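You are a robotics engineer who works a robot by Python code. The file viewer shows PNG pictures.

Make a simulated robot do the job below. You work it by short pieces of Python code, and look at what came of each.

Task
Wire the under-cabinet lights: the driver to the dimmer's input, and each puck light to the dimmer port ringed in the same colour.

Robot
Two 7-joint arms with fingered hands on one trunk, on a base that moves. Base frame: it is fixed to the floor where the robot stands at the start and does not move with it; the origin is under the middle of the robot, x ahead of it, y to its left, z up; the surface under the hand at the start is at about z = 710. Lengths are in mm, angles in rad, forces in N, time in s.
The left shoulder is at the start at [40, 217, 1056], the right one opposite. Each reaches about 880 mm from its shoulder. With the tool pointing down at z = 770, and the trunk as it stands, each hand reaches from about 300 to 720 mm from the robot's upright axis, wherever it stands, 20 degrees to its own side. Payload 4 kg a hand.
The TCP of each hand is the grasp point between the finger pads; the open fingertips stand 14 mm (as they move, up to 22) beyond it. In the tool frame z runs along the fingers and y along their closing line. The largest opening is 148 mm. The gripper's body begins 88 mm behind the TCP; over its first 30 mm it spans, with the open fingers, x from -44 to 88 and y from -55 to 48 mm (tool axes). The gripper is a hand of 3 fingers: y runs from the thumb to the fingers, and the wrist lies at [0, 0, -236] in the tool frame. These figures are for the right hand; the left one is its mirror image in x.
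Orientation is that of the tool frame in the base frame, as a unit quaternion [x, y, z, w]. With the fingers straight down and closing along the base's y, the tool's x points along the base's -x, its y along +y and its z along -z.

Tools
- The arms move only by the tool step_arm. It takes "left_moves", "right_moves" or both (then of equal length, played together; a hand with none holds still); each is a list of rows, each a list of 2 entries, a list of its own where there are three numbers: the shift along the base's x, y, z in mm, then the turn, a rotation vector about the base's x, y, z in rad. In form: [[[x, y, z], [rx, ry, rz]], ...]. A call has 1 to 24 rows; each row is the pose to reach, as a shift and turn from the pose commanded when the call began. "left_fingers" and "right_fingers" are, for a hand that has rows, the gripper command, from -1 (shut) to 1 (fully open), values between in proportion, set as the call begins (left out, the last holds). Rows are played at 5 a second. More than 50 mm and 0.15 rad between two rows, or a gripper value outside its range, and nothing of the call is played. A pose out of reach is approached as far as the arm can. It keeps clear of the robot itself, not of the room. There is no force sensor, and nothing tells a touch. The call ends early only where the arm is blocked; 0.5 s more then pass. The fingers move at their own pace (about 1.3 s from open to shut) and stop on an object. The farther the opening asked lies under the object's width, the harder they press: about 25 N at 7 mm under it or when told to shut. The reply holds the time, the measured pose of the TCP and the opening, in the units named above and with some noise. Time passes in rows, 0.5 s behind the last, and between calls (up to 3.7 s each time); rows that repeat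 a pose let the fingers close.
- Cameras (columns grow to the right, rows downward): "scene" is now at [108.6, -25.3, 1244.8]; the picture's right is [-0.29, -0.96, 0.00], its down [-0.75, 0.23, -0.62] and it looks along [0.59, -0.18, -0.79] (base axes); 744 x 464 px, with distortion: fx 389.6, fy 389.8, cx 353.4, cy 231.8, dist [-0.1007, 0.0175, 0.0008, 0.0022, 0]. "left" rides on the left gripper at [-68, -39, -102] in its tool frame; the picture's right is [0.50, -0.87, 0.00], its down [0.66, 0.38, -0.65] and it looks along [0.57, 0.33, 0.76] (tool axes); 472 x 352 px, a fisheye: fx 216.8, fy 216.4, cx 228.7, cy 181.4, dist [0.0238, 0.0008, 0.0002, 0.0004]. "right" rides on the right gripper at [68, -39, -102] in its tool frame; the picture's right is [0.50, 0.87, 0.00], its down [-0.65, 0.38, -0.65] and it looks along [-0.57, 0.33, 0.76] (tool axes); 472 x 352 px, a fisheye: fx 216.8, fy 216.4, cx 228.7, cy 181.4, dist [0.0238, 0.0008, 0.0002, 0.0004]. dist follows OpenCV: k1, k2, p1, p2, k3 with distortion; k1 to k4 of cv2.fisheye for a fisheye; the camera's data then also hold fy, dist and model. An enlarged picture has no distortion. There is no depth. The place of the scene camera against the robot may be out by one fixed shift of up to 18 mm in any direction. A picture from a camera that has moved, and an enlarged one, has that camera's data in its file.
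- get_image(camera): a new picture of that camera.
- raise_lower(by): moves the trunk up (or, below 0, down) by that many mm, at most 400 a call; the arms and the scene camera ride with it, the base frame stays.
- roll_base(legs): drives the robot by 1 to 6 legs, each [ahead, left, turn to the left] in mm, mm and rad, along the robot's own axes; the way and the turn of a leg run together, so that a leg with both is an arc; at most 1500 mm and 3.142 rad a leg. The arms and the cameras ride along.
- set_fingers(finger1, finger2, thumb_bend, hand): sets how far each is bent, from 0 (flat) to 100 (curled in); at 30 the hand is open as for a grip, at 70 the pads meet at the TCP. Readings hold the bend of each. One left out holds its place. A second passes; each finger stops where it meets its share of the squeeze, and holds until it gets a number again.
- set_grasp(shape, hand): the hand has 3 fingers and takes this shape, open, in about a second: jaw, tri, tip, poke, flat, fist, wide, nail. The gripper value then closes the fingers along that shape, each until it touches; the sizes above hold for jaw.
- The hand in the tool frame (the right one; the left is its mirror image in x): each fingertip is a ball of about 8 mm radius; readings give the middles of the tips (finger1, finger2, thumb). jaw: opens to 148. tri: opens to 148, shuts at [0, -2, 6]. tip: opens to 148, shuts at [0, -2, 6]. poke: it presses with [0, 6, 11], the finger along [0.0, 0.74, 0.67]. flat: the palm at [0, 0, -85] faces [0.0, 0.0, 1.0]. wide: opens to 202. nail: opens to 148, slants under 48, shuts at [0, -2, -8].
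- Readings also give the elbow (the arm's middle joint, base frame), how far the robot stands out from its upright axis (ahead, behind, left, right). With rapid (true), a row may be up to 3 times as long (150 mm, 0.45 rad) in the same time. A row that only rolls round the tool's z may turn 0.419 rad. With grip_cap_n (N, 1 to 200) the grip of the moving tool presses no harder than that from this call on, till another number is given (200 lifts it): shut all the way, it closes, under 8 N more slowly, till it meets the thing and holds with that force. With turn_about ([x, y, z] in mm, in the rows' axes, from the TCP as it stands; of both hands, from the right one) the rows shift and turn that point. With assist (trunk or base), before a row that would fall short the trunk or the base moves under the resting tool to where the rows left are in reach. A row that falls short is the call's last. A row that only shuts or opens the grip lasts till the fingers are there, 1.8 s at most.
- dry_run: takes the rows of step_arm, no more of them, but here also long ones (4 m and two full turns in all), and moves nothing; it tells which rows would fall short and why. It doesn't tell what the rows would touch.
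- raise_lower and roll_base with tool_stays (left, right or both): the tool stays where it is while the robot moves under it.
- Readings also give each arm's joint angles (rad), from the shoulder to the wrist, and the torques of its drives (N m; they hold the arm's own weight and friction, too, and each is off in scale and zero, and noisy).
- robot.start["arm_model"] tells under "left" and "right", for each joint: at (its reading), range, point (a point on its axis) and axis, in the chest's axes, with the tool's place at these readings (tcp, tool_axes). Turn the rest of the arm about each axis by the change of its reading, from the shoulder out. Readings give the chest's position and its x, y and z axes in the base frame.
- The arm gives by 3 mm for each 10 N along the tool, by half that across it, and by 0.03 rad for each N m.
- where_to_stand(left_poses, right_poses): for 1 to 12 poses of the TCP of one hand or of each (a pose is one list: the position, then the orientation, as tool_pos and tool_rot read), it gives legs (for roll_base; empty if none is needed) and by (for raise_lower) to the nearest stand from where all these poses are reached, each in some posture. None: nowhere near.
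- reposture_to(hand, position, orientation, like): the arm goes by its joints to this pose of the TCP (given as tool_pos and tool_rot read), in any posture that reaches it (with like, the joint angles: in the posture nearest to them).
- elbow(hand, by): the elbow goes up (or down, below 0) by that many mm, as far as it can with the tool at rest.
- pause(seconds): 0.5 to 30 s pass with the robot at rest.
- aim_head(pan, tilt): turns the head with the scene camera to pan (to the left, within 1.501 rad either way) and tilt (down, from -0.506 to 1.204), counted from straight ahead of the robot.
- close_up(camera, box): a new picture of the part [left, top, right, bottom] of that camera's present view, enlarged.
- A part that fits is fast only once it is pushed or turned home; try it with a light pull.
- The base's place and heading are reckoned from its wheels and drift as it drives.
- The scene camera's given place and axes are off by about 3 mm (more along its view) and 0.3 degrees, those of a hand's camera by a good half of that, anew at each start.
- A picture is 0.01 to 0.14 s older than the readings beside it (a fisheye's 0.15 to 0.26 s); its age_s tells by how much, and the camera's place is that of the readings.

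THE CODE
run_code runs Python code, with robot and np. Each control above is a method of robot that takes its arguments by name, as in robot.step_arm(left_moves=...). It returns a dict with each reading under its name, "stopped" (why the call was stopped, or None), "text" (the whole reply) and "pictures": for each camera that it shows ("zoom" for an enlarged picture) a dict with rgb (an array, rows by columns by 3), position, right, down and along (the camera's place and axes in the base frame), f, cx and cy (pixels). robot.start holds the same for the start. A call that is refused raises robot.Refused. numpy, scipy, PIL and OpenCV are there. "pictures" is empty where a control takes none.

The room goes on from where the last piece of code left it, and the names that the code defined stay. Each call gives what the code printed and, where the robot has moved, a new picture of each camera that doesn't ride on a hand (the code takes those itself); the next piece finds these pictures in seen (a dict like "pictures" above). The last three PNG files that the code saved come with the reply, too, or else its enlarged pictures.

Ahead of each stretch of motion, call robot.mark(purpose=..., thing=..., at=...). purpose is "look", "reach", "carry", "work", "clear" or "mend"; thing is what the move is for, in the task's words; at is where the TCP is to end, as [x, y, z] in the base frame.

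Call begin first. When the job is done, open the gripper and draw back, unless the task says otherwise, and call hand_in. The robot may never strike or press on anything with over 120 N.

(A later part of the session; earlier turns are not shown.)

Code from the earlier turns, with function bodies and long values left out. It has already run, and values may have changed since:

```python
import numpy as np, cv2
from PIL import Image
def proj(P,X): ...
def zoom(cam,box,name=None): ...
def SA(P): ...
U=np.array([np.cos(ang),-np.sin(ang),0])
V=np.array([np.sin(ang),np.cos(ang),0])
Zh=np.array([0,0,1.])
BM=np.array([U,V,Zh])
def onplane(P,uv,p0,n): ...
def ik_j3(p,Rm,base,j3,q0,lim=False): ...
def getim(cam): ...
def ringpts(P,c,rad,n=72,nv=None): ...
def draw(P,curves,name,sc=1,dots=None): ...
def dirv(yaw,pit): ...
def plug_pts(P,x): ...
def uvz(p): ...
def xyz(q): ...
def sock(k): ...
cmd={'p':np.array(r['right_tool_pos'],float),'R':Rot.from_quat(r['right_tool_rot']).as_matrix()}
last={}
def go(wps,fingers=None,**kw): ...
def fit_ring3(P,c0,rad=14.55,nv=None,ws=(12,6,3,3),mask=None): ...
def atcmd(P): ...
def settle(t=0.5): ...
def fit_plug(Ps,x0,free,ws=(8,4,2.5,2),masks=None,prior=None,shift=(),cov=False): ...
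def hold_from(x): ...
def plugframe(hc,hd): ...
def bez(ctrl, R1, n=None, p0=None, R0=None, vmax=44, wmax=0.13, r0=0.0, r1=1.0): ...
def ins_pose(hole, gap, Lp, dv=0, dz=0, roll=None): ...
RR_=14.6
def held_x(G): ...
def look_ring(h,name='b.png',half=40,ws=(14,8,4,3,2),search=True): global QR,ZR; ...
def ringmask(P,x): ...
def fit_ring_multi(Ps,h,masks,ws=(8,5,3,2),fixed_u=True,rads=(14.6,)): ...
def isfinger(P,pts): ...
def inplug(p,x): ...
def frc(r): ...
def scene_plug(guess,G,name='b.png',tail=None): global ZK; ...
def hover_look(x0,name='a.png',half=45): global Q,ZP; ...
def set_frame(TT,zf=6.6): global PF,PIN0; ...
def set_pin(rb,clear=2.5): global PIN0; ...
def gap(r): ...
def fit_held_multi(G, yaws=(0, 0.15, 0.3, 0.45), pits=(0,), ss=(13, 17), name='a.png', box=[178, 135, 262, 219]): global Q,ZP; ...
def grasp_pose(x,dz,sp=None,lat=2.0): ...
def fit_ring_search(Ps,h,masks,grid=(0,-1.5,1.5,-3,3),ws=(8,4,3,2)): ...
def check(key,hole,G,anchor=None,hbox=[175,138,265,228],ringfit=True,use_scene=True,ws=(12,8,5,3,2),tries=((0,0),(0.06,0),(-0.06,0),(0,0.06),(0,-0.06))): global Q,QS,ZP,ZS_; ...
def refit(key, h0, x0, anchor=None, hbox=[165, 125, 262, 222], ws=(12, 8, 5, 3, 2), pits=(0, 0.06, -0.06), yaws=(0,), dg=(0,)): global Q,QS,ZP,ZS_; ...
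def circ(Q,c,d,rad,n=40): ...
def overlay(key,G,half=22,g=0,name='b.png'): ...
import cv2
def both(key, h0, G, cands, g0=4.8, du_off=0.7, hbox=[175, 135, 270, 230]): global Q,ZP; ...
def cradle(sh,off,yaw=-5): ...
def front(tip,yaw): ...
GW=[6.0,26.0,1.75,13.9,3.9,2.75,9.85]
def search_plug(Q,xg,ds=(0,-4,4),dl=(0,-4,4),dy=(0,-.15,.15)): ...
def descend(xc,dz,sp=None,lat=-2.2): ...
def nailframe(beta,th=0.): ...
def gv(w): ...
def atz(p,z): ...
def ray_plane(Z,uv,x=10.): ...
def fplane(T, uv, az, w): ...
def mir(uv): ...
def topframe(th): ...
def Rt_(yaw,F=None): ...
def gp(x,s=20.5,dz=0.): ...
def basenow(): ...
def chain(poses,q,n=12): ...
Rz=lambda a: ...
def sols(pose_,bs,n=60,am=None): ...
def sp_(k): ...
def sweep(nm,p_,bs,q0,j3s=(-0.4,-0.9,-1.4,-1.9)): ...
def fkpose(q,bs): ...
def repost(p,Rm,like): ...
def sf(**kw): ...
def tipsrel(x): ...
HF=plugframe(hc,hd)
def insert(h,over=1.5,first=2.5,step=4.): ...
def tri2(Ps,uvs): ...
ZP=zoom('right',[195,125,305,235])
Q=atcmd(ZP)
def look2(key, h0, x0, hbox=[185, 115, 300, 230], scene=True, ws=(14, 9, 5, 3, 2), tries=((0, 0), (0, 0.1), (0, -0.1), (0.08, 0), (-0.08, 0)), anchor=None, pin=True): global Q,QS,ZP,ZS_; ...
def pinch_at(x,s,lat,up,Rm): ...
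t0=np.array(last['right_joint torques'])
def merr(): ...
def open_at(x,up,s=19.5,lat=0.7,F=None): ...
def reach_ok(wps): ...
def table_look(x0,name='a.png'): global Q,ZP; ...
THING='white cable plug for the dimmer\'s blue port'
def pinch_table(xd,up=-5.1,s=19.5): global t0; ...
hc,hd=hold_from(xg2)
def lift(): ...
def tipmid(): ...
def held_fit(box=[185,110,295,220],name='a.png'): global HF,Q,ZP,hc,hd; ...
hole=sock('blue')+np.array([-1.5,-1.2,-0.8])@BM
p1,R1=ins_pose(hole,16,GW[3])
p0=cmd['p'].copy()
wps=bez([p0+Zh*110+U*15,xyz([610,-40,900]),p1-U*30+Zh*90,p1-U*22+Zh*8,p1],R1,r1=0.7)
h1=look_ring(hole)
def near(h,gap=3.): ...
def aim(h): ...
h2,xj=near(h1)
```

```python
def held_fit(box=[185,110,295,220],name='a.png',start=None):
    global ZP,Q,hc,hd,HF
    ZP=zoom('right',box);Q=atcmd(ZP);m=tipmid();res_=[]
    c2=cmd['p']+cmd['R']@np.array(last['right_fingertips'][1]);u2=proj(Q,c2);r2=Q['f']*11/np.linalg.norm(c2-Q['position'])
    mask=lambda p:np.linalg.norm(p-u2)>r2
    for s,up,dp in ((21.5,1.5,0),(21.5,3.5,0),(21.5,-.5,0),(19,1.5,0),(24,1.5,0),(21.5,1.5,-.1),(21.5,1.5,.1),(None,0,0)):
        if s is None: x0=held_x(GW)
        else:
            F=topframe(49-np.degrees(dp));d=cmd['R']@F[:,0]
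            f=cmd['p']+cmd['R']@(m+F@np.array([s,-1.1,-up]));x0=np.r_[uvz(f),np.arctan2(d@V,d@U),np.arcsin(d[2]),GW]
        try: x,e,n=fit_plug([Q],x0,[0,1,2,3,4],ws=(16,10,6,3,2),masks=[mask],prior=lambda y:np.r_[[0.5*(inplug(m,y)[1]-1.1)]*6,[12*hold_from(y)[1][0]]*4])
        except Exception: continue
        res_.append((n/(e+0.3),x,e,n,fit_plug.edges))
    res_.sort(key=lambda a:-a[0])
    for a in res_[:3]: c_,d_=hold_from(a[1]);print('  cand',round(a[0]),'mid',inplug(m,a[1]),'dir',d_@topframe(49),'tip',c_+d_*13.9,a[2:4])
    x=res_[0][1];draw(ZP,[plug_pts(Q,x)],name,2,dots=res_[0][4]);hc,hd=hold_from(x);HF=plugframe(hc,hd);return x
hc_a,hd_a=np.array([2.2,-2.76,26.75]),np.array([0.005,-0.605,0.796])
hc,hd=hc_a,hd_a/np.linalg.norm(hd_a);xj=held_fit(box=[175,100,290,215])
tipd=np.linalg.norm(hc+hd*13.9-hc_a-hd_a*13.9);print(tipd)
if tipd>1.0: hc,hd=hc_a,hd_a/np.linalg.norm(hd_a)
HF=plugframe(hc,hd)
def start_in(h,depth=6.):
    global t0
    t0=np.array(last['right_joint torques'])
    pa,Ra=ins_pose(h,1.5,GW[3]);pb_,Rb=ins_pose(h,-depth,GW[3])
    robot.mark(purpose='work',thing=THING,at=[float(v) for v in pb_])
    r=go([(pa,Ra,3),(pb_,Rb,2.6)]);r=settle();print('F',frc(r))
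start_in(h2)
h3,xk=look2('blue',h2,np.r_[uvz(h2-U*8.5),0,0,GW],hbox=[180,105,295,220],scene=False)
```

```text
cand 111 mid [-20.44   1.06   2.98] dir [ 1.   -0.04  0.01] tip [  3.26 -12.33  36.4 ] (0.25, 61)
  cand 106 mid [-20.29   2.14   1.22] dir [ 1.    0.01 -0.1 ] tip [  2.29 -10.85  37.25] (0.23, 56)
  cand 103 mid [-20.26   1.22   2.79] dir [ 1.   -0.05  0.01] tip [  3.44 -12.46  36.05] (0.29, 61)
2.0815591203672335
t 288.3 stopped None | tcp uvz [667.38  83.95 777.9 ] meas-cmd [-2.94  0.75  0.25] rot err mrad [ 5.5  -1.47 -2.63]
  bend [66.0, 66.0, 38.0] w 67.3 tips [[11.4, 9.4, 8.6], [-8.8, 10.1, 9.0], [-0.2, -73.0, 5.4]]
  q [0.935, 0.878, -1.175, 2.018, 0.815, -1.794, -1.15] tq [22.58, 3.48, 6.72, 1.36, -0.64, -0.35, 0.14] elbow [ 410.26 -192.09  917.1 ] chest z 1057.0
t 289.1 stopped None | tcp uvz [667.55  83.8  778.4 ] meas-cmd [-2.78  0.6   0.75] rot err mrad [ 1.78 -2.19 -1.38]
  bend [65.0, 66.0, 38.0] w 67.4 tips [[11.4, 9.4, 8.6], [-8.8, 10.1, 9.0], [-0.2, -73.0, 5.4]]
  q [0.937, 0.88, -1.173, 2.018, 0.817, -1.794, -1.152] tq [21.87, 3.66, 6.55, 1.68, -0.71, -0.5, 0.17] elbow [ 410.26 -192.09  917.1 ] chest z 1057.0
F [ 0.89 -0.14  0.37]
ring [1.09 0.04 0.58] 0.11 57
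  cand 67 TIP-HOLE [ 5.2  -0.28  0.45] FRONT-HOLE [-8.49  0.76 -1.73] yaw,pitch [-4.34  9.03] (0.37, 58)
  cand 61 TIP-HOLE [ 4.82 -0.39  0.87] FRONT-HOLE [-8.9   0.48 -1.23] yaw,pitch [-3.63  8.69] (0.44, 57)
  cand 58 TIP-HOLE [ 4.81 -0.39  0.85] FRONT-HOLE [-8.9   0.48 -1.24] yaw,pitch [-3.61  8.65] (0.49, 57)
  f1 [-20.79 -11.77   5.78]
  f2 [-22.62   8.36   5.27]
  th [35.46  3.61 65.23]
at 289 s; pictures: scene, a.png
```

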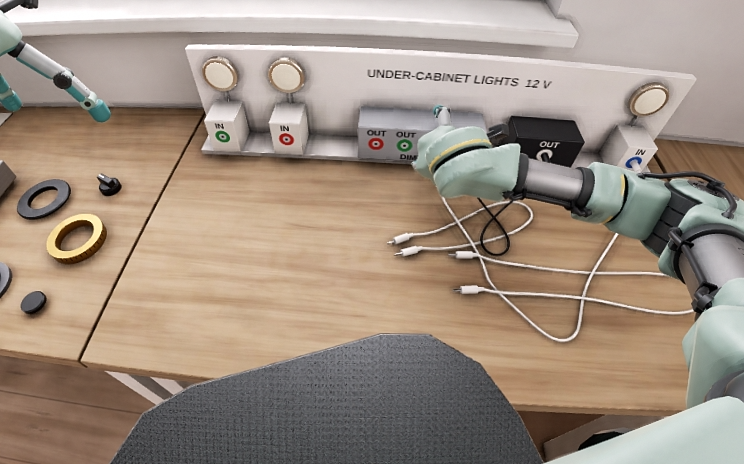

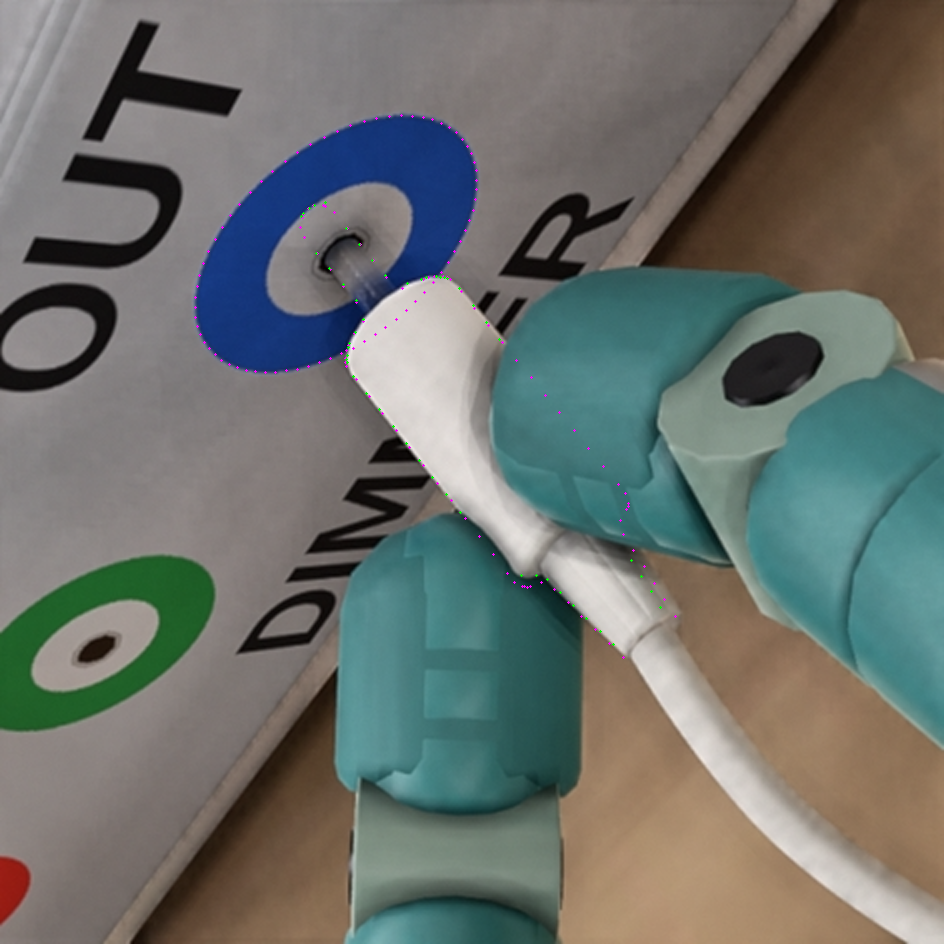

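```python
def look3(h0,x0,hbox=[180,105,295,220],held=True,ws=(14,9,5,3,2),name='a.png'):
    # hand camera only: ring in 3D, then the plug with its pin in the hole (and centred between the fingertips if held)
    global ZP,Q
    ZP=zoom('right',hbox);Q=atcmd(ZP);m=tipmid()
    hq,*e=fit_ring_multi([Q],h0,[ringmask(Q,x0)],ws=(24,16,10,5,3,2))
    xq=x0.copy();xq[:3]=uvz(xyz(x0[:3])+hq-h0);mk=ringmask(Q,xq)
    h,e3,n3=fit_ring3(Q,hq,RR_,ws=(6,4,3,2),mask=lambda p:mk(p)&~isfinger(Q,p));print('ring',(h-h0)@BM.T,e3,n3)
    c2=cmd['p']+cmd['R']@np.array(last['right_fingertips'][1]);u2=proj(Q,c2);r2=Q['f']*11/np.linalg.norm(c2-Q['position'])
    uh=proj(Q,h);up_=proj(Q,h+U*8)-uh;up_/=np.linalg.norm(up_);g0=(h0-xyz(x0[:3]))@U
    def pr(y):
        e=((xyz(y[:3])+dirv(*y[3:5])*((h-xyz(y[:3]))@U+1)/np.cos(y[4])-h)@BM.T)[1:]
        return np.r_[np.tile(e*1.2,5),[0.5*(inplug(m,y)[1]-1.1)]*(8 if held else 0)]
    res_=[]
    for dg in (0,-2,2):
      for dy,dp in ((0,0),(0,.08),(0,-.08),(.06,0),(-.06,0)):
        xx=x0.copy();xx[3]+=dy;xx[4]+=dp;xx[:3]=uvz(h-dirv(*xx[3:5])*max(g0+dg,0))
        fr=proj(Q,xyz(xx[:3]))
        mask=lambda p:((not held) or np.linalg.norm(p-u2)>r2) and not ((p-uh)@up_>0 and abs((p-uh)@[up_[1],-up_[0]])<Q['f']*2.6/150 and (p-fr)@up_>Q['f']*5/150)
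        try: x,e,n=fit_plug([Q],xx,[0,1,2,3,4],ws=ws,prior=pr,masks=[mask])
        except Exception: continue
        res_.append((n/(e+0.3),x,e,n,fit_plug.edges))
    res_.sort(key=lambda a:-a[0]);_,x,e,n,ed=res_[0]
    for a in res_[:3]: print('  cand',round(a[0]),'FRONT-HOLE',(xyz(a[1][:3])-h)@BM.T,'yaw,pitch',np.degrees(a[1][3:5]),'mid',inplug(m,a[1]),a[2:4])
    draw(ZP,[plug_pts(Q,x),ringpts(Q,h,14.6)[0]],name,2,dots=ed[:1]);return h,x
h3,xk=look3(h3,np.r_[uvz(h3-U*10),0,0,GW])
```

```text
ring [ 0.  0. -0.] 0.1 59
  cand 137 FRONT-HOLE [-10.39  -0.23  -0.22] yaw,pitch [0.96 1.09] mid [-20.43   1.32   0.93] (0.11, 56)
  cand 137 FRONT-HOLE [-10.39  -0.23  -0.22] yaw,pitch [0.96 1.09] mid [-20.43   1.32   0.93] (0.11, 56)
  cand 137 FRONT-HOLE [-10.39  -0.23  -0.22] yaw,pitch [0.96 1.09] mid [-20.43   1.32   0.93] (0.11, 56)
at 289 s; pictures: a.png
```

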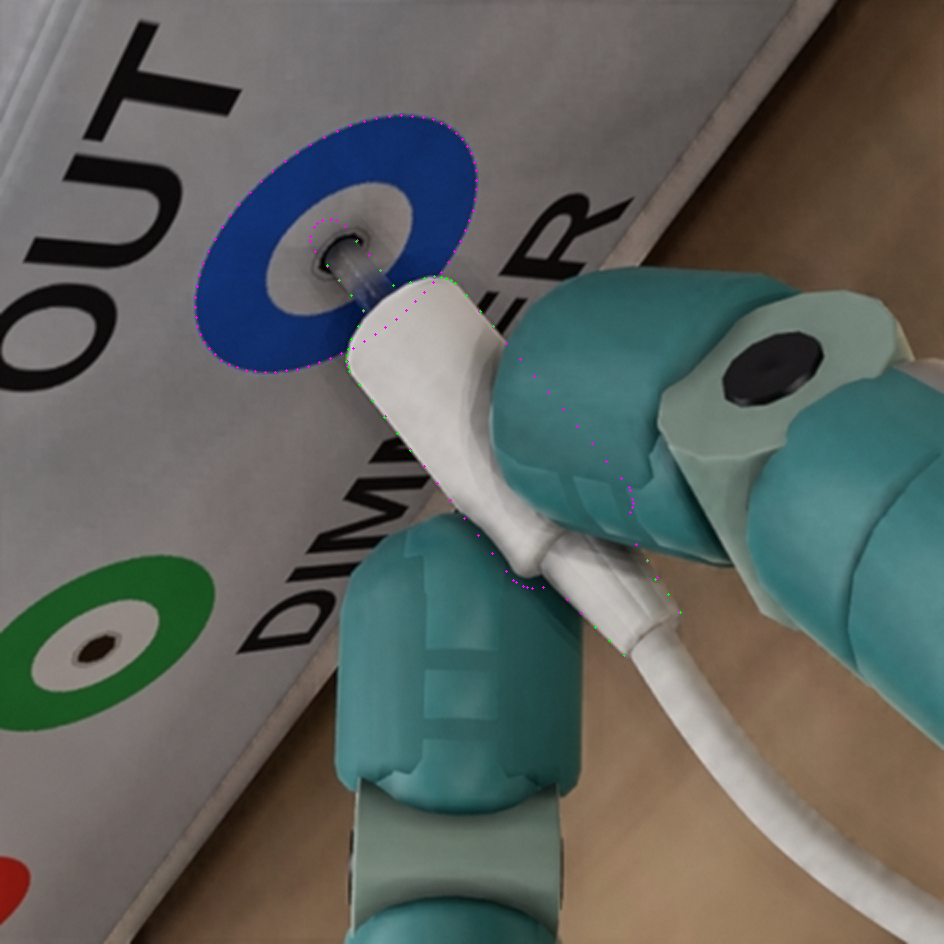

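```python
r=go([(cmd['p']+U*5+V*0.3+Zh*0.4,cmd['R'],2.6)]);r=settle();print(frc(r))
h4,xk2=look3(h3,np.r_[uvz(h3-U*7),0,0,GW])
```

```text
t 290.0 stopped None | tcp uvz [673.01  84.69 778.2 ] meas-cmd [-2.32  1.2   0.15] rot err mrad [ 4.27 -1.71 -0.14]
  bend [65.0, 66.0, 38.0] w 68.2 tips [[11.4, 9.4, 8.6], [-8.8, 10.1, 9.0], [-0.2, -73.0, 5.4]]
  q [0.944, 0.876, -1.173, 2.002, 0.815, -1.777, -1.166] tq [23.59, 3.01, 6.75, 1.3, -0.85, -0.29, 0.15] elbow [ 407.25 -185.11  915.4 ] chest z 1057.0
t 290.8 stopped None | tcp uvz [673.07  84.82 778.4 ] meas-cmd [-2.26  1.33  0.35] rot err mrad [ 4.27 -1.71 -0.14]
  bend [65.0, 66.0, 38.0] w 68.2 tips [[11.4, 9.4, 8.6], [-8.8, 10.1, 9.0], [-0.2, -73.0, 5.4]]
  q [0.944, 0.876, -1.173, 2.0, 0.815, -1.777, -1.166] tq [22.43, 3.28, 6.8, 1.57, -0.91, -0.36, 0.22] elbow [ 407.25 -185.11  915.4 ] chest z 1057.0
[2.78 1.04 0.23]
ring [ 0.51 -0.26 -0.11] 0.09 55
  cand 131 FRONT-HOLE [-6.51 -0.06 -0.2 ] yaw,pitch [-0.04  1.7 ] mid [-19.82   1.35   1.62] (0.12, 55)
  cand 131 FRONT-HOLE [-6.51 -0.06 -0.2 ] yaw,pitch [-0.04  1.7 ] mid [-19.82   1.35   1.62] (0.12, 55)
  cand 131 FRONT-HOLE [-6.51 -0.06 -0.2 ] yaw,pitch [-0.04  1.7 ] mid [-19.82   1.35   1.62] (0.12, 55)
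at 291 s; pictures: scene, a.png
```

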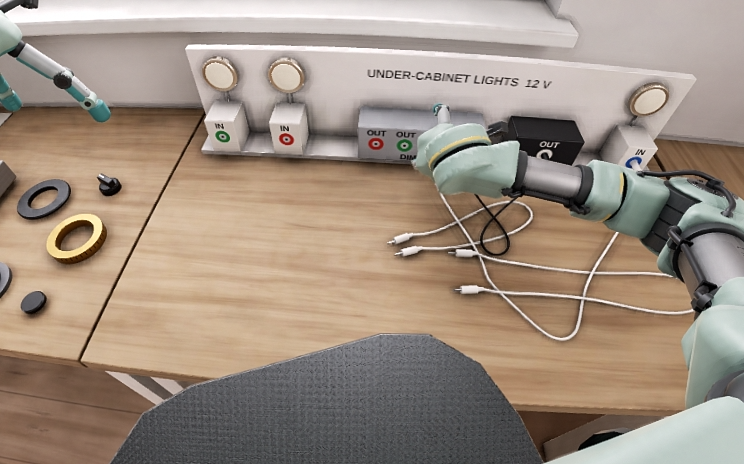

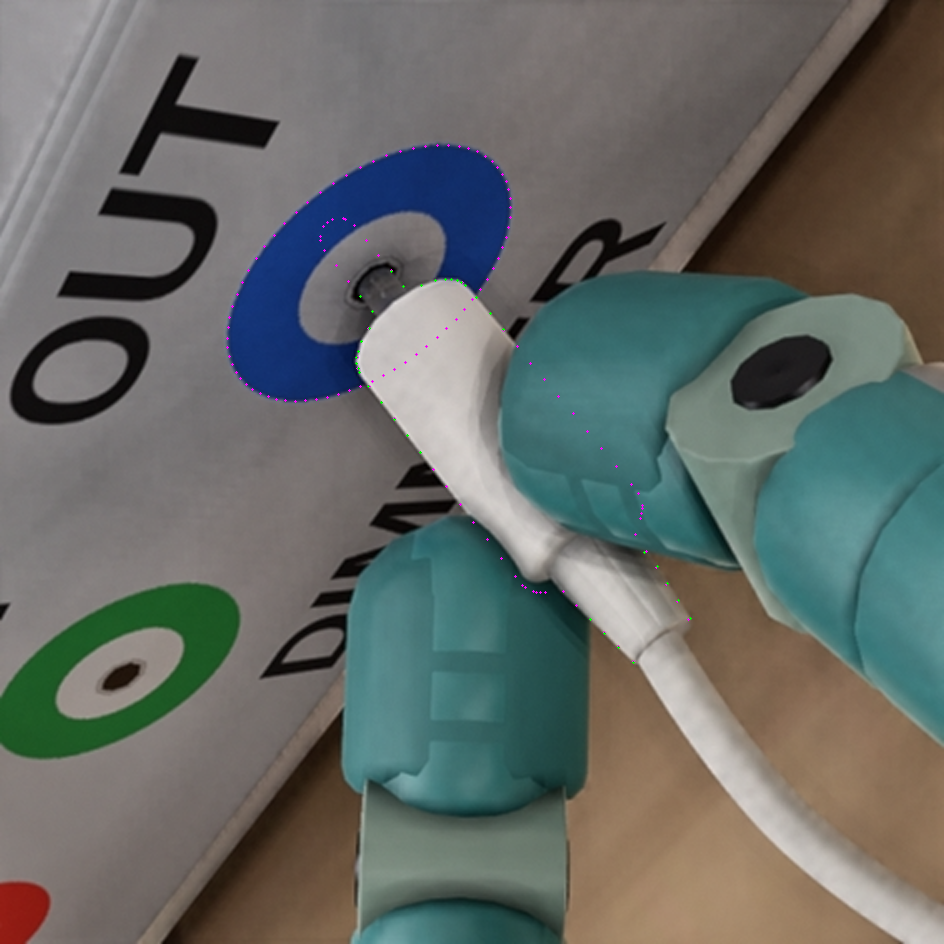

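```python
def tail_grip(h,x,keepR=True,up=-1.8):
    # x, h as seen under load; the arm springs forward when the fingers open
    e0=merr();r=sf(finger1=63,finger2=63);sh=e0-merr()
    h1_,x1=look3(h+sh,np.r_[uvz(xyz(x[:3])+sh),x[3:]],held=False,name='b.png')
    pr_=pinch_at(x1,32.,1.1,up,cmd['R']);print('move',(pr_-cmd['p'])@BM.T)
    r=go([(pr_,cmd['R'],8)])
    r=sf(finger1=72,finger2=72)
    return look3(h1_,x1,hbox=[168,98,283,213])
h5,xt=tail_grip(h4,xk2)
```

```text
t 292.0 stopped None | tcp uvz [673.99  84.65 778.1 ] meas-cmd [-1.33  1.16  0.05] rot err mrad [ 2.78 -0.71 -0.88]
  bend [63.0, 63.0, 38.0] w 70.1 tips [[17.9, 10.2, 5.9], [-18.1, 10.4, 5.5], [-0.2, -73.0, 5.4]]
  q [0.944, 0.876, -1.173, 1.998, 0.812, -1.775, -1.168] tq [21.2, 3.61, 6.06, 1.82, -0.44, -0.23, 0.07] elbow [ 407.25 -185.11  915.4 ] chest z 1057.0
ring [-0.59 -0.12 -0.05] 0.1 59
  cand 170 FRONT-HOLE [-6.9  -0.36 -0.05] yaw,pitch [1.17 1.47] mid [-20.64   3.43   2.6 ] (0.13, 73)
  cand 170 FRONT-HOLE [-6.9  -0.36 -0.05] yaw,pitch [1.17 1.47] mid [-20.64   3.43   2.6 ] (0.13, 73)
  cand 170 FRONT-HOLE [-6.9  -0.36 -0.05] yaw,pitch [1.17 1.47] mid [-20.64   3.43   2.6 ] (0.13, 73)
move [-16.32  -2.48  -8.96]
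t 293.1 stopped None | tcp uvz [659.94  81.29 770.  ] meas-cmd [0.93 0.27 0.9 ] rot err mrad [ 2.78 -0.71 -0.88]
  bend [63.0, 63.0, 38.0] w 70.1 tips [[17.9, 10.2, 5.9], [-18.1, 10.4, 5.5], [-0.2, -73.0, 5.4]]
  q [0.909, 0.887, -1.18, 2.047, 0.796, -1.806, -1.124] tq [20.28, 3.75, 5.56, 2.31, -0.55, -0.34, 0.18] elbow [ 406.96 -194.06  912.5 ] chest z 1057.0
t 294.3 stopped None | tcp uvz [657.71  82.55 770.5 ] meas-cmd [-1.3   1.54  1.4 ] rot err mrad [ 2.78 -0.71 -0.88]
  bend [70.0, 70.0, 38.0] w 60.9 tips [[8.5, 3.0, 5.2], [-8.5, 3.5, 5.4], [-0.2, -73.0, 5.4]]
  q [0.909, 0.887, -1.18, 2.051, 0.799, -1.812, -1.121] tq [22.06, 3.74, 6.06, 1.39, -0.82, -0.46, 0.15] elbow [ 403.85 -192.51  910.7 ] chest z 1057.0
ring [ 1.74 -0.05 -0.11] 0.11 56
  cand 136 FRONT-HOLE [-6.32 -0.32  0.56] yaw,pitch [ 1.37 -2.28] mid [-35.35   1.29  -2.95] (0.17, 64)
  cand 136 FRONT-HOLE [-6.32 -0.32  0.56] yaw,pitch [ 1.37 -2.28] mid [-35.35   1.29  -2.95] (0.17, 64)
  cand 136 FRONT-HOLE [-6.32 -0.32  0.56] yaw,pitch [ 1.37 -2.28] mid [-35.35   1.29  -2.95] (0.17, 64)
at 294 s; pictures: scene, b.png, a.png
```

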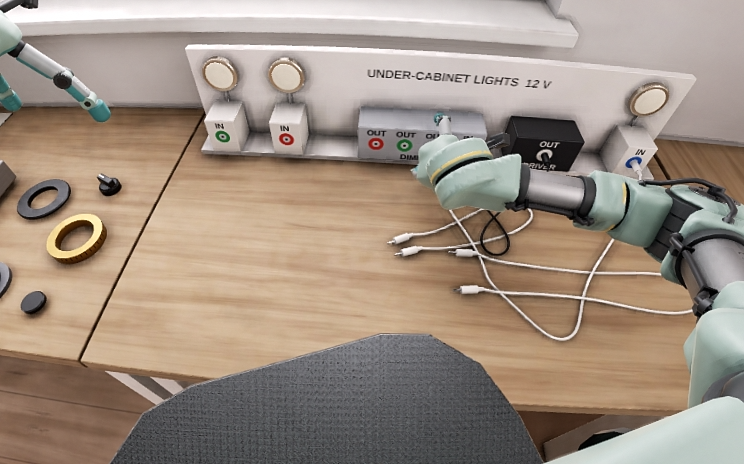

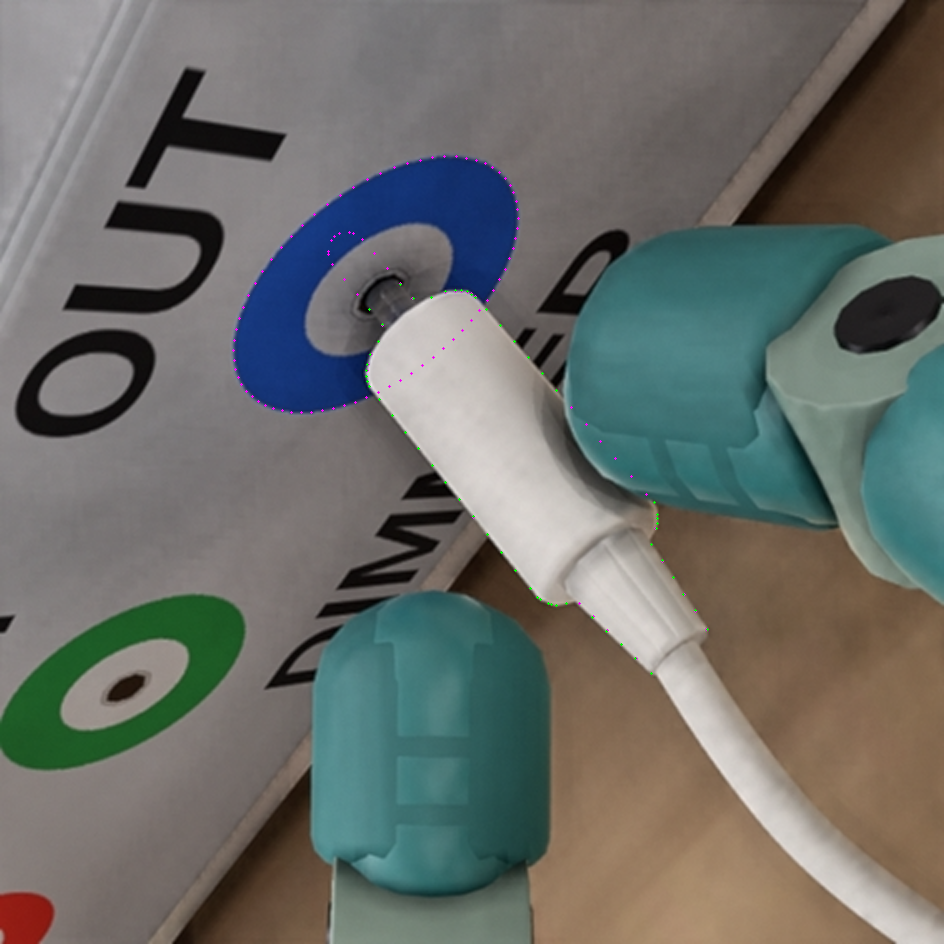

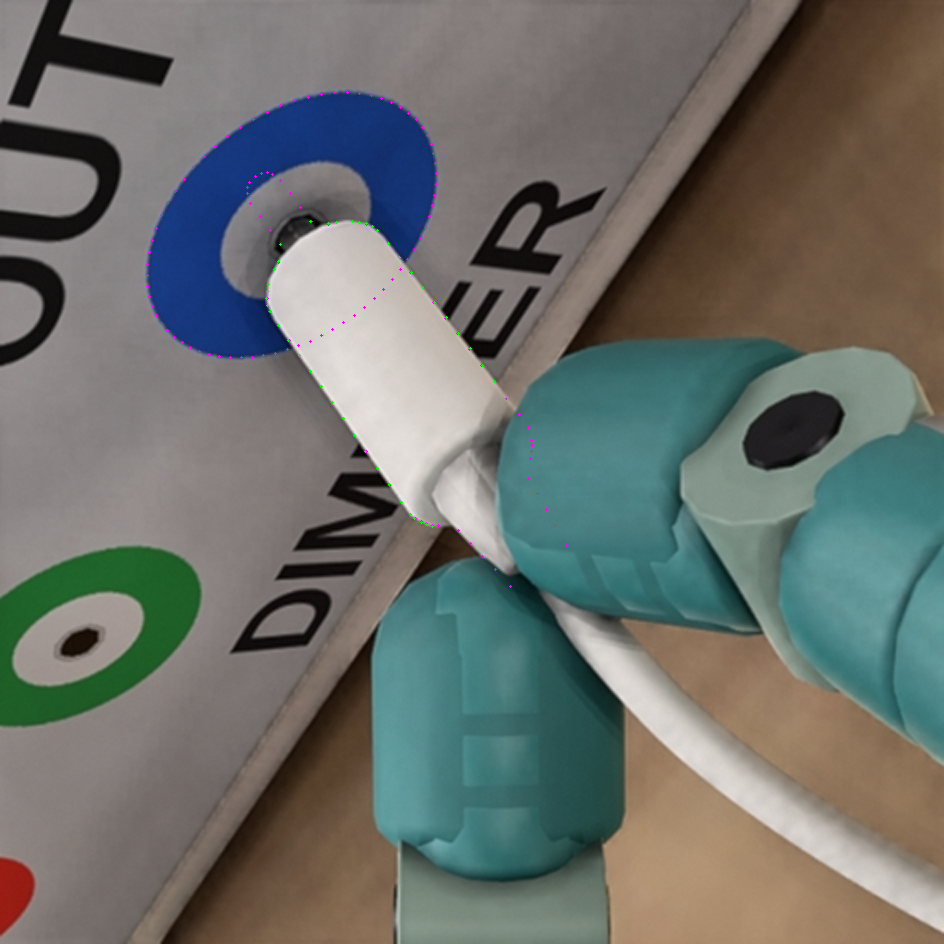

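```python
def home(h,x,extra=7.):
    g=(h-xyz(x[:3]))@U;L=g+33;dv=L*np.sin(x[3]);dz=L*np.sin(x[4])
    p0=cmd['p'].copy();pe=p0+U*(g+extra)+V*(dv+0.3)+Zh*(dz+0.3)
    robot.mark(purpose='work',thing=THING,at=[float(v) for v in pe]);print('push',(pe-p0)@BM.T)
    r=go([(p0+U*1.5+V*dv+Zh*dz,cmd['R'],3),(pe,cmd['R'],3)]);r=settle();print('F',frc(r))
    return look3(h+U*2.5,np.r_[uvz(h+U*2),0,0,GW],hbox=[172,102,287,217])
h6,xu=home(h5,xt)
```

```text
push [13.32  1.24 -1.27]
t 295.8 stopped None | tcp uvz [667.87  83.28 766.5 ] meas-cmd [-4.46  1.03 -1.33] rot err mrad [ 0.61 10.47  2.35]
  bend [70.0, 70.0, 38.0] w 60.5 tips [[7.7, 0.9, 3.2], [-8.1, 2.2, 4.3], [-0.2, -73.0, 5.4]]
  q [0.922, 0.878, -1.182, 2.005, 0.799, -1.766, -1.159] tq [27.16, 4.98, 8.89, -0.35, -2.17, -0.96, 0.13] elbow [ 405.67 -188.98  912.5 ] chest z 1056.0
t 296.3 stopped None | tcp uvz [668.05  83.35 766.5 ] meas-cmd [-4.27  1.1  -1.33] rot err mrad [ 0.61 10.47  2.35]
  bend [70.0, 70.0, 38.0] w 60.5 tips [[7.7, 0.9, 3.2], [-8.1, 2.2, 4.3], [-0.2, -73.0, 5.4]]
  q [0.922, 0.878, -1.182, 2.004, 0.798, -1.765, -1.161] tq [27.01, 5.04, 8.66, -0.31, -2.05, -1.11, 0.18] elbow [ 406.08 -186.77  915.4 ] chest z 1056.0
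F [ 8.5  -0.62  2.07]
ring [ 1.6  -0.43  1.6 ] 0.32 45
  cand 116 FRONT-HOLE [0.22 0.07 0.11] yaw,pitch [-0.12 -0.28] mid [-32.98   1.86  -1.82] (0.19, 57)
  cand 116 FRONT-HOLE [0.22 0.07 0.11] yaw,pitch [-0.12 -0.28] mid [-32.98   1.86  -1.82] (0.19, 57)
  cand 116 FRONT-HOLE [0.22 0.07 0.11] yaw,pitch [-0.12 -0.28] mid [-32.98   1.86  -1.82] (0.19, 57)
at 296 s; pictures: scene, a.png
```

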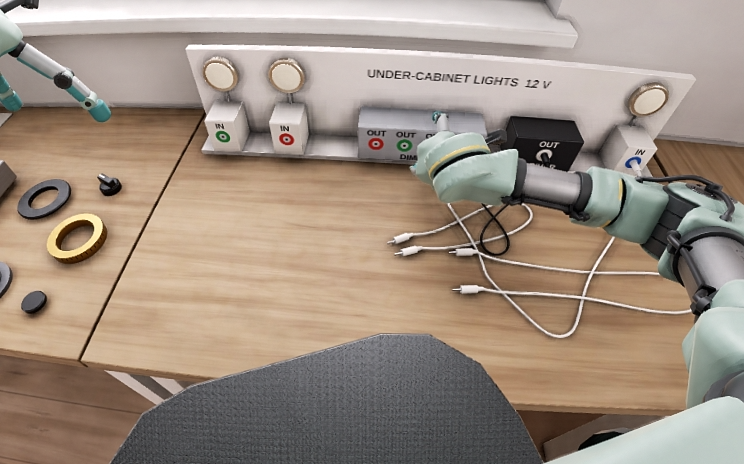

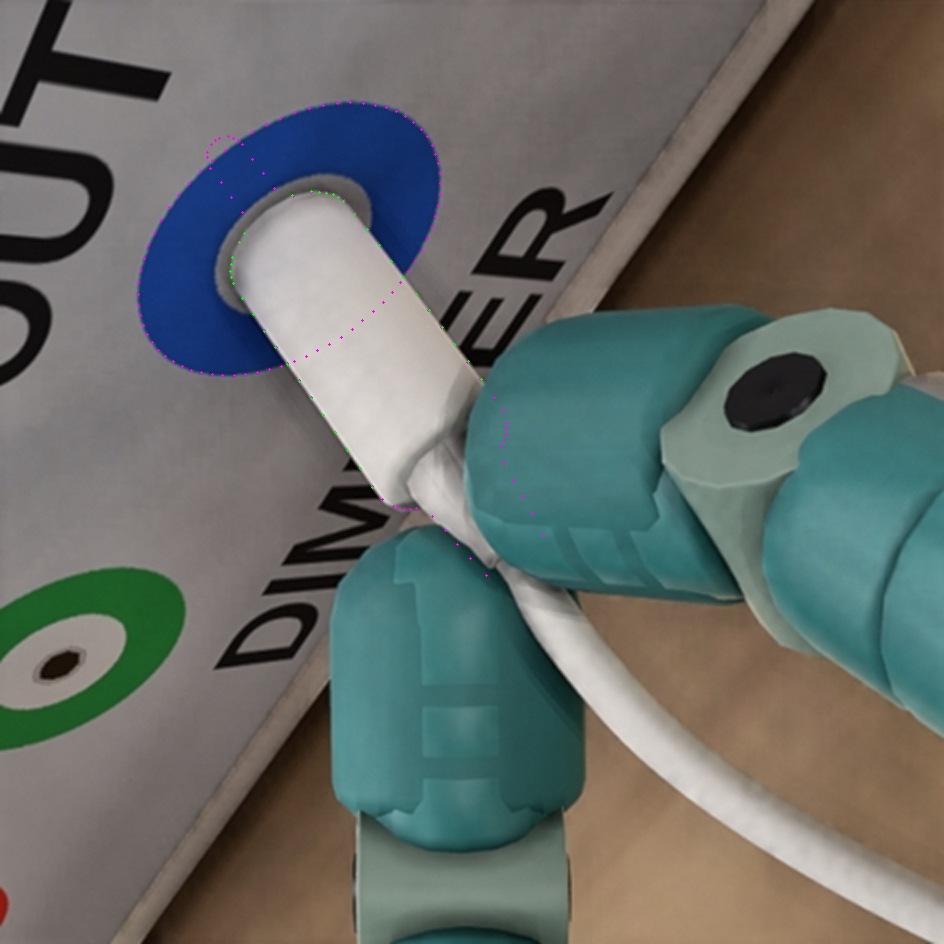

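```python
def let_go(h,b=64.):
    robot.mark(purpose='clear',thing=THING,at=[float(v) for v in cmd['p']-U*20+Zh*40])
    e0=merr();r=sf(finger1=b,finger2=b);sh=e0-merr()
    return look3(h+sh,np.r_[uvz(h+sh),0,0,GW],hbox=[178,108,293,223],held=False)
h7,xv=let_go(h6)
Z=zoom('scene',[370,205,540,310]);Image.fromarray(cv2.resize(Z['rgb'],None,fx=2,fy=2,interpolation=cv2.INTER_CUBIC)).save('b.png')
P=getim('right');Image.fromarray(cv2.resize(P['rgb'],None,fx=2,fy=2,interpolation=cv2.INTER_CUBIC)).save('r.png')
```

```text
t 297.5 stopped None | tcp uvz [674.16  82.35 767.7 ] meas-cmd [ 1.84  0.1  -0.13] rot err mrad [ 1.3   0.29 -1.61]
  bend [64.0, 64.0, 38.0] w 68.3 tips [[16.8, 9.8, 6.3], [-16.7, 9.6, 5.7], [-0.2, -73.0, 5.4]]
  q [0.925, 0.878, -1.18, 1.993, 0.787, -1.756, -1.166] tq [20.88, 3.47, 6.15, 2.34, -0.55, -0.26, 0.23] elbow [ 406.08 -186.77  915.4 ] chest z 1056.6
ring [-0.13  0.07 -0.57] 0.13 54
  cand 154 FRONT-HOLE [-0.15 -0.16  0.39] yaw,pitch [ 0.24 -0.44] mid [-29.45   0.94  -8.24] (0.18, 74)
  cand 154 FRONT-HOLE [-0.15 -0.16  0.39] yaw,pitch [ 0.24 -0.44] mid [-29.45   0.94  -8.24] (0.18, 74)
  cand 154 FRONT-HOLE [-0.15 -0.16  0.39] yaw,pitch [ 0.24 -0.44] mid [-29.45   0.94  -8.24] (0.18, 74)
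at 298 s; pictures: scene, a.png, b.png, r.png
```

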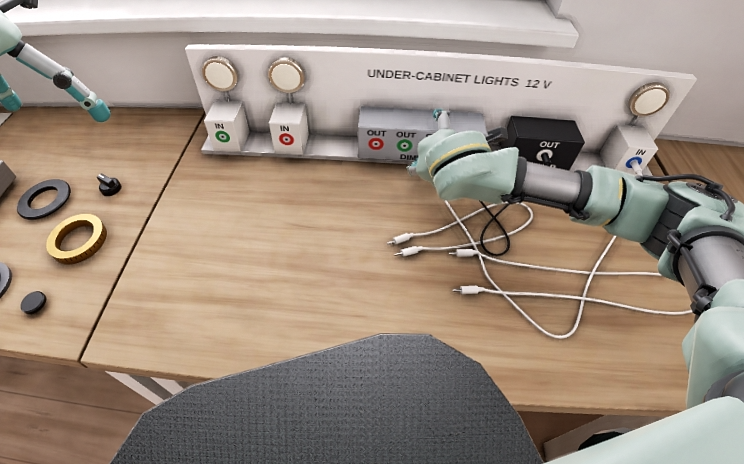

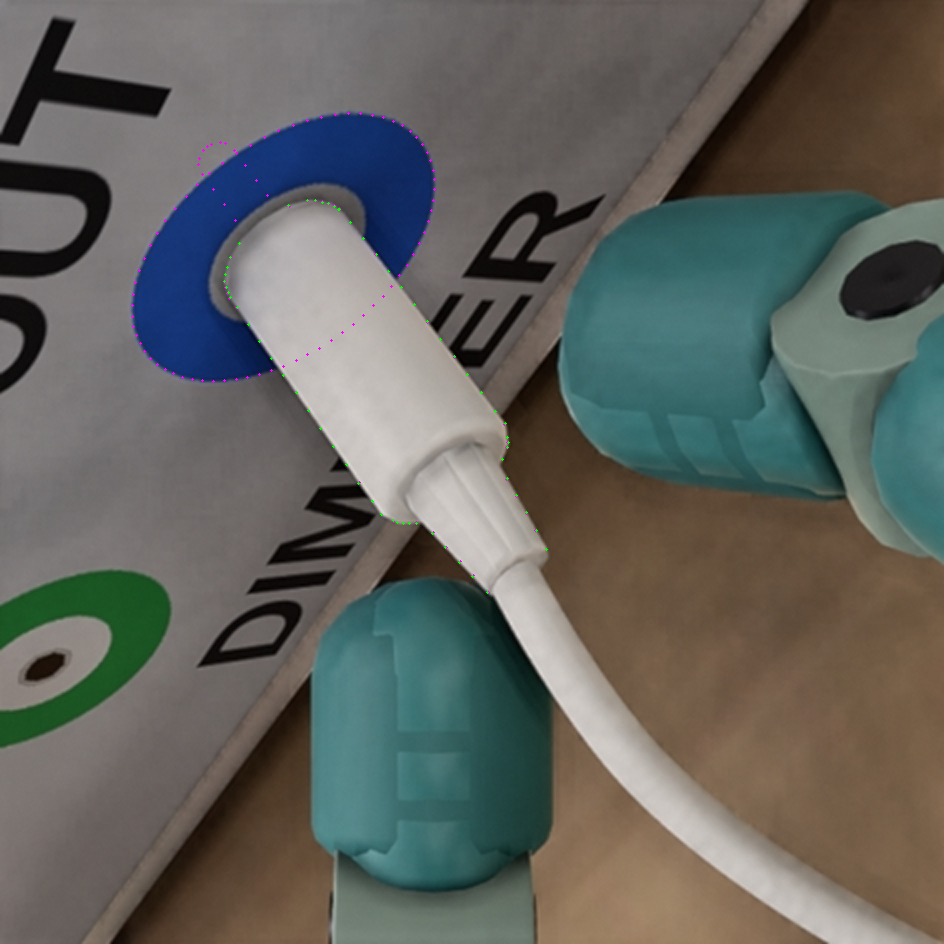

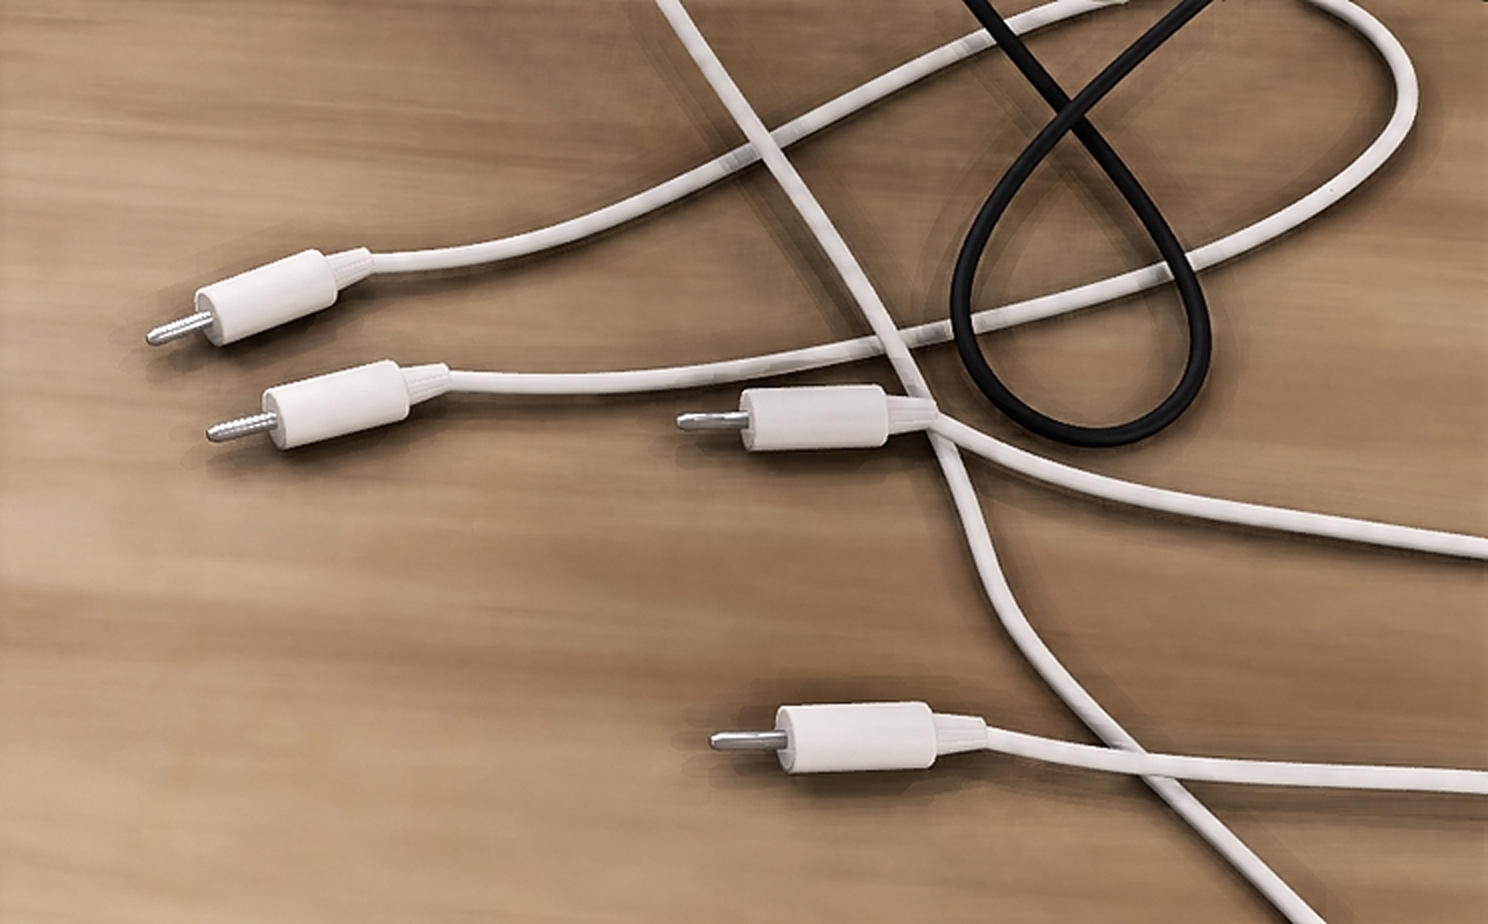

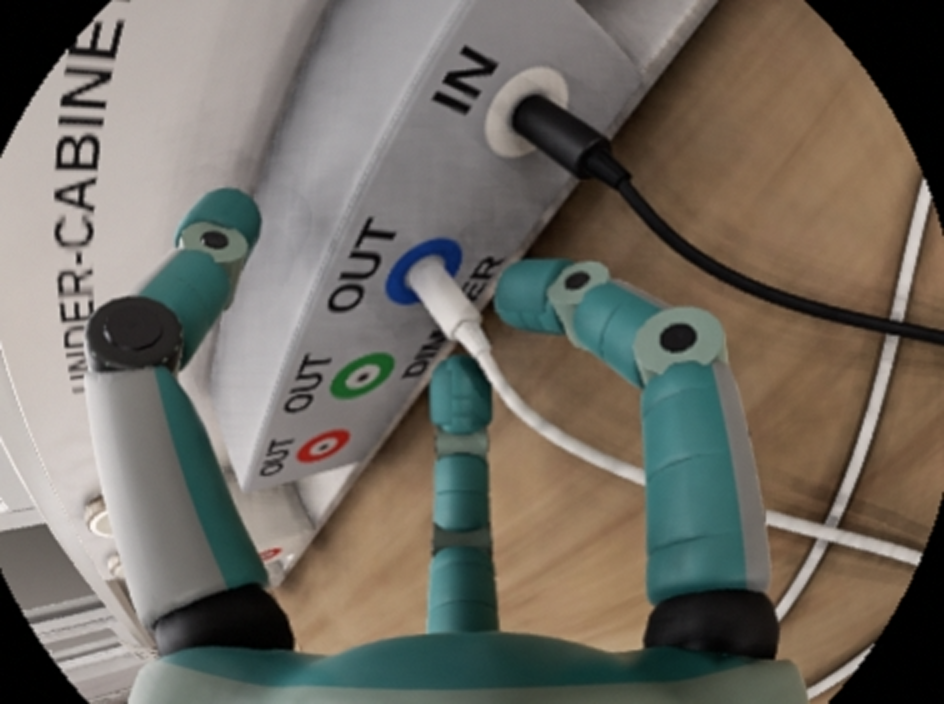

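```python
S=getim('scene');Sa=SA(S)
def guess(front_px,tail_px):
    a=uvz(onplane(Sa,np.array(front_px,float),np.array([0,0,720.2]),Zh));b=uvz(onplane(Sa,np.array(tail_px,float),np.array([0,0,720.2]),Zh))
    return [a[0],a[1],720.2,np.arctan2(a[1]-b[1],a[0]-b[0])]
zp=lambda x,y:(370+x*170/1488,205+y*170/1488-0.5)
xA1=scene_plug(guess(zp(208,320),zp(372,262)),GW);xA2=scene_plug(guess(zp(275,420),zp(450,378)),GW)
xB1=scene_plug(guess(zp(748,420),zp(938,415)),GW,name='a.png');xB2=scene_plug(guess(zp(785,740),zp(985,735)),GW)
bs=basenow()
def best_q(p_,bs,j3s=(-0.4,-0.9,-1.4,-1.9)):
    out=[]
    for j3 in j3s:
        for j7 in (-1.5,1.5):
            for j5 in (1,2.6):
                q,c=ik_j3(*p_,bs,j3,np.array([.8,1.1,j3,1.8,j5,-1.6,j7]))
                if c<0.01 and q[5]<0: break
            if c<0.01 and q[5]<0: break
        out.append('%5.2f/%4.2f'%(q[4]%(2*np.pi),q[3]) if c<0.01 and q[5]<0 and q[1]>-.4 else '   none   ')
    return ' '.join(out)
for dsl in (0,80,140,200):
  for dz in (0,-100):
    b2=[bs[0]+V[0]*dsl,bs[1]+V[1]*dsl,bs[2],bs[3]+dz];print('slide',dsl,'dz',dz)
    for nm,p_ in [('A1',gp(xA1)),('A2',gp(xA2)),('B1',gp(xB1)),('B2',gp(xB2)),('pr',sp_('pr')),('pg',sp_('pg'))]: print('   ',nm,best_q(p_,b2))
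```

```text
scene plug [506.43 151.44 720.2    2.07] (0.12, 83)
scene plug [482.88 138.42 720.2    1.94] (0.16, 88)
scene plug [490.51  46.73 720.2    1.7 ] (0.23, 86)
scene plug [419.95  45.97 720.2    1.69] (0.25, 86)
slide 0 dz 0
    A1  2.34/1.49  2.42/1.49  2.58/1.49  2.81/1.49
    A2  2.25/1.70  2.33/1.70  2.46/1.70  2.66/1.70
    B1  2.30/1.78  2.42/1.78  2.53/1.78  2.66/1.78
    B2  2.25/2.04  2.34/2.04  2.39/2.04  2.45/2.04
    pr  0.05/1.18  0.53/1.18  0.90/1.18  1.17/1.18
    pg    none       none       none       none   
slide 0 dz -100
    A1  2.52/1.61  2.55/1.61  2.66/1.61  2.83/1.61
    A2  2.41/1.82  2.45/1.82  2.54/1.82  2.67/1.82
    B1  2.44/1.91  2.50/1.91  2.55/1.91  2.60/1.91
    B2  2.48/2.17  2.45/2.17  2.44/2.17  2.43/2.17
    pr  0.25/1.27  0.80/1.27  1.15/1.27  1.38/1.27
    pg    none       none       none       none   
slide 80 dz 0
    A1  2.47/1.46  2.56/1.46  2.70/1.46  2.87/1.46
    A2  2.41/1.65  2.51/1.65  2.62/1.65  2.77/1.65
    B1  2.58/1.65  2.69/1.65  2.76/1.65  2.83/1.65
    B2  2.92/1.91  2.77/1.91  2.73/1.91  2.70/1.91
    pr  0.23/1.49  0.67/1.49  0.95/1.49  1.12/1.49
    pg  6.23/0.92  0.44/0.92  0.85/0.92  1.20/0.92
slide 80 dz -100
    A1  2.66/1.58  2.69/1.58  2.78/1.58  2.89/1.58
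    A2  2.57/1.77  2.62/1.77  2.69/1.77  2.77/1.77
    B1  2.76/1.78  2.76/1.78  2.75/1.78  2.75/1.78
    B2    none     2.86/2.03  2.71/2.03  2.63/2.03
    pr  0.47/1.56  0.97/1.56  1.22/1.56  1.34/1.56
    pg  0.15/1.03  0.68/1.03  1.09/1.03  1.41/1.03
slide 140 dz 0
    A1  2.58/1.39  2.67/1.39  2.79/1.39  2.94/1.39
    A2  2.54/1.57  2.65/1.57  2.74/1.57  2.85/1.57
    B1  2.80/1.51  2.87/1.51  2.91/1.51  2.95/1.51
    B2    none     3.05/1.77  2.93/1.77  2.85/1.77
    pr  0.38/1.65  0.76/1.65  0.96/1.65  1.08/1.65
    pg  0.07/1.23  0.55/1.23  0.91/1.23  1.17/1.23
slide 140 dz -100
    A1  2.76/1.52  2.80/1.52  2.87/1.52  2.95/1.52
    A2  2.70/1.69  2.75/1.69  2.80/1.69  2.85/1.69
    B1  3.18/1.64  2.93/1.64  2.89/1.64  2.86/1.64
    B2    none     3.17/1.89  2.88/1.89  2.75/1.89
    pr  0.67/1.73  1.08/1.73  1.24/1.73  1.30/1.73
    pg  0.28/1.32  0.82/1.32  1.16/1.32  1.38/1.32
slide 200 dz 0
    A1  2.68/1.28  2.78/1.28  2.89/1.28  3.01/1.28
    A2  2.67/1.46  2.78/1.46  2.86/1.46  2.94/1.46
    B1  4.15/1.33  3.02/1.33  3.05/1.33  3.08/1.33
    B2    none     3.27/1.60  3.10/1.60  2.99/1.60
    pr  0.54/1.78  0.82/1.78  0.95/1.78  1.02/1.78
    pg  0.20/1.45  0.65/1.45  0.95/1.45  1.13/1.45
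slide 200 dz -100
    A1  2.87/1.41  2.90/1.41  2.96/1.41  3.03/1.41
    A2  2.83/1.58  2.88/1.58  2.91/1.58  2.93/1.58
    B1    none     3.08/1.46  3.01/1.46  2.96/1.46
    B2    none     3.53/1.72  3.03/1.72  2.86/1.72
    pr  0.86/1.86  1.15/1.86  1.23/1.86  1.25/1.86
    pg  0.44/1.53  0.95/1.53  1.21/1.53  1.35/1.53
at 298 s; pictures: a.png, b.png
```

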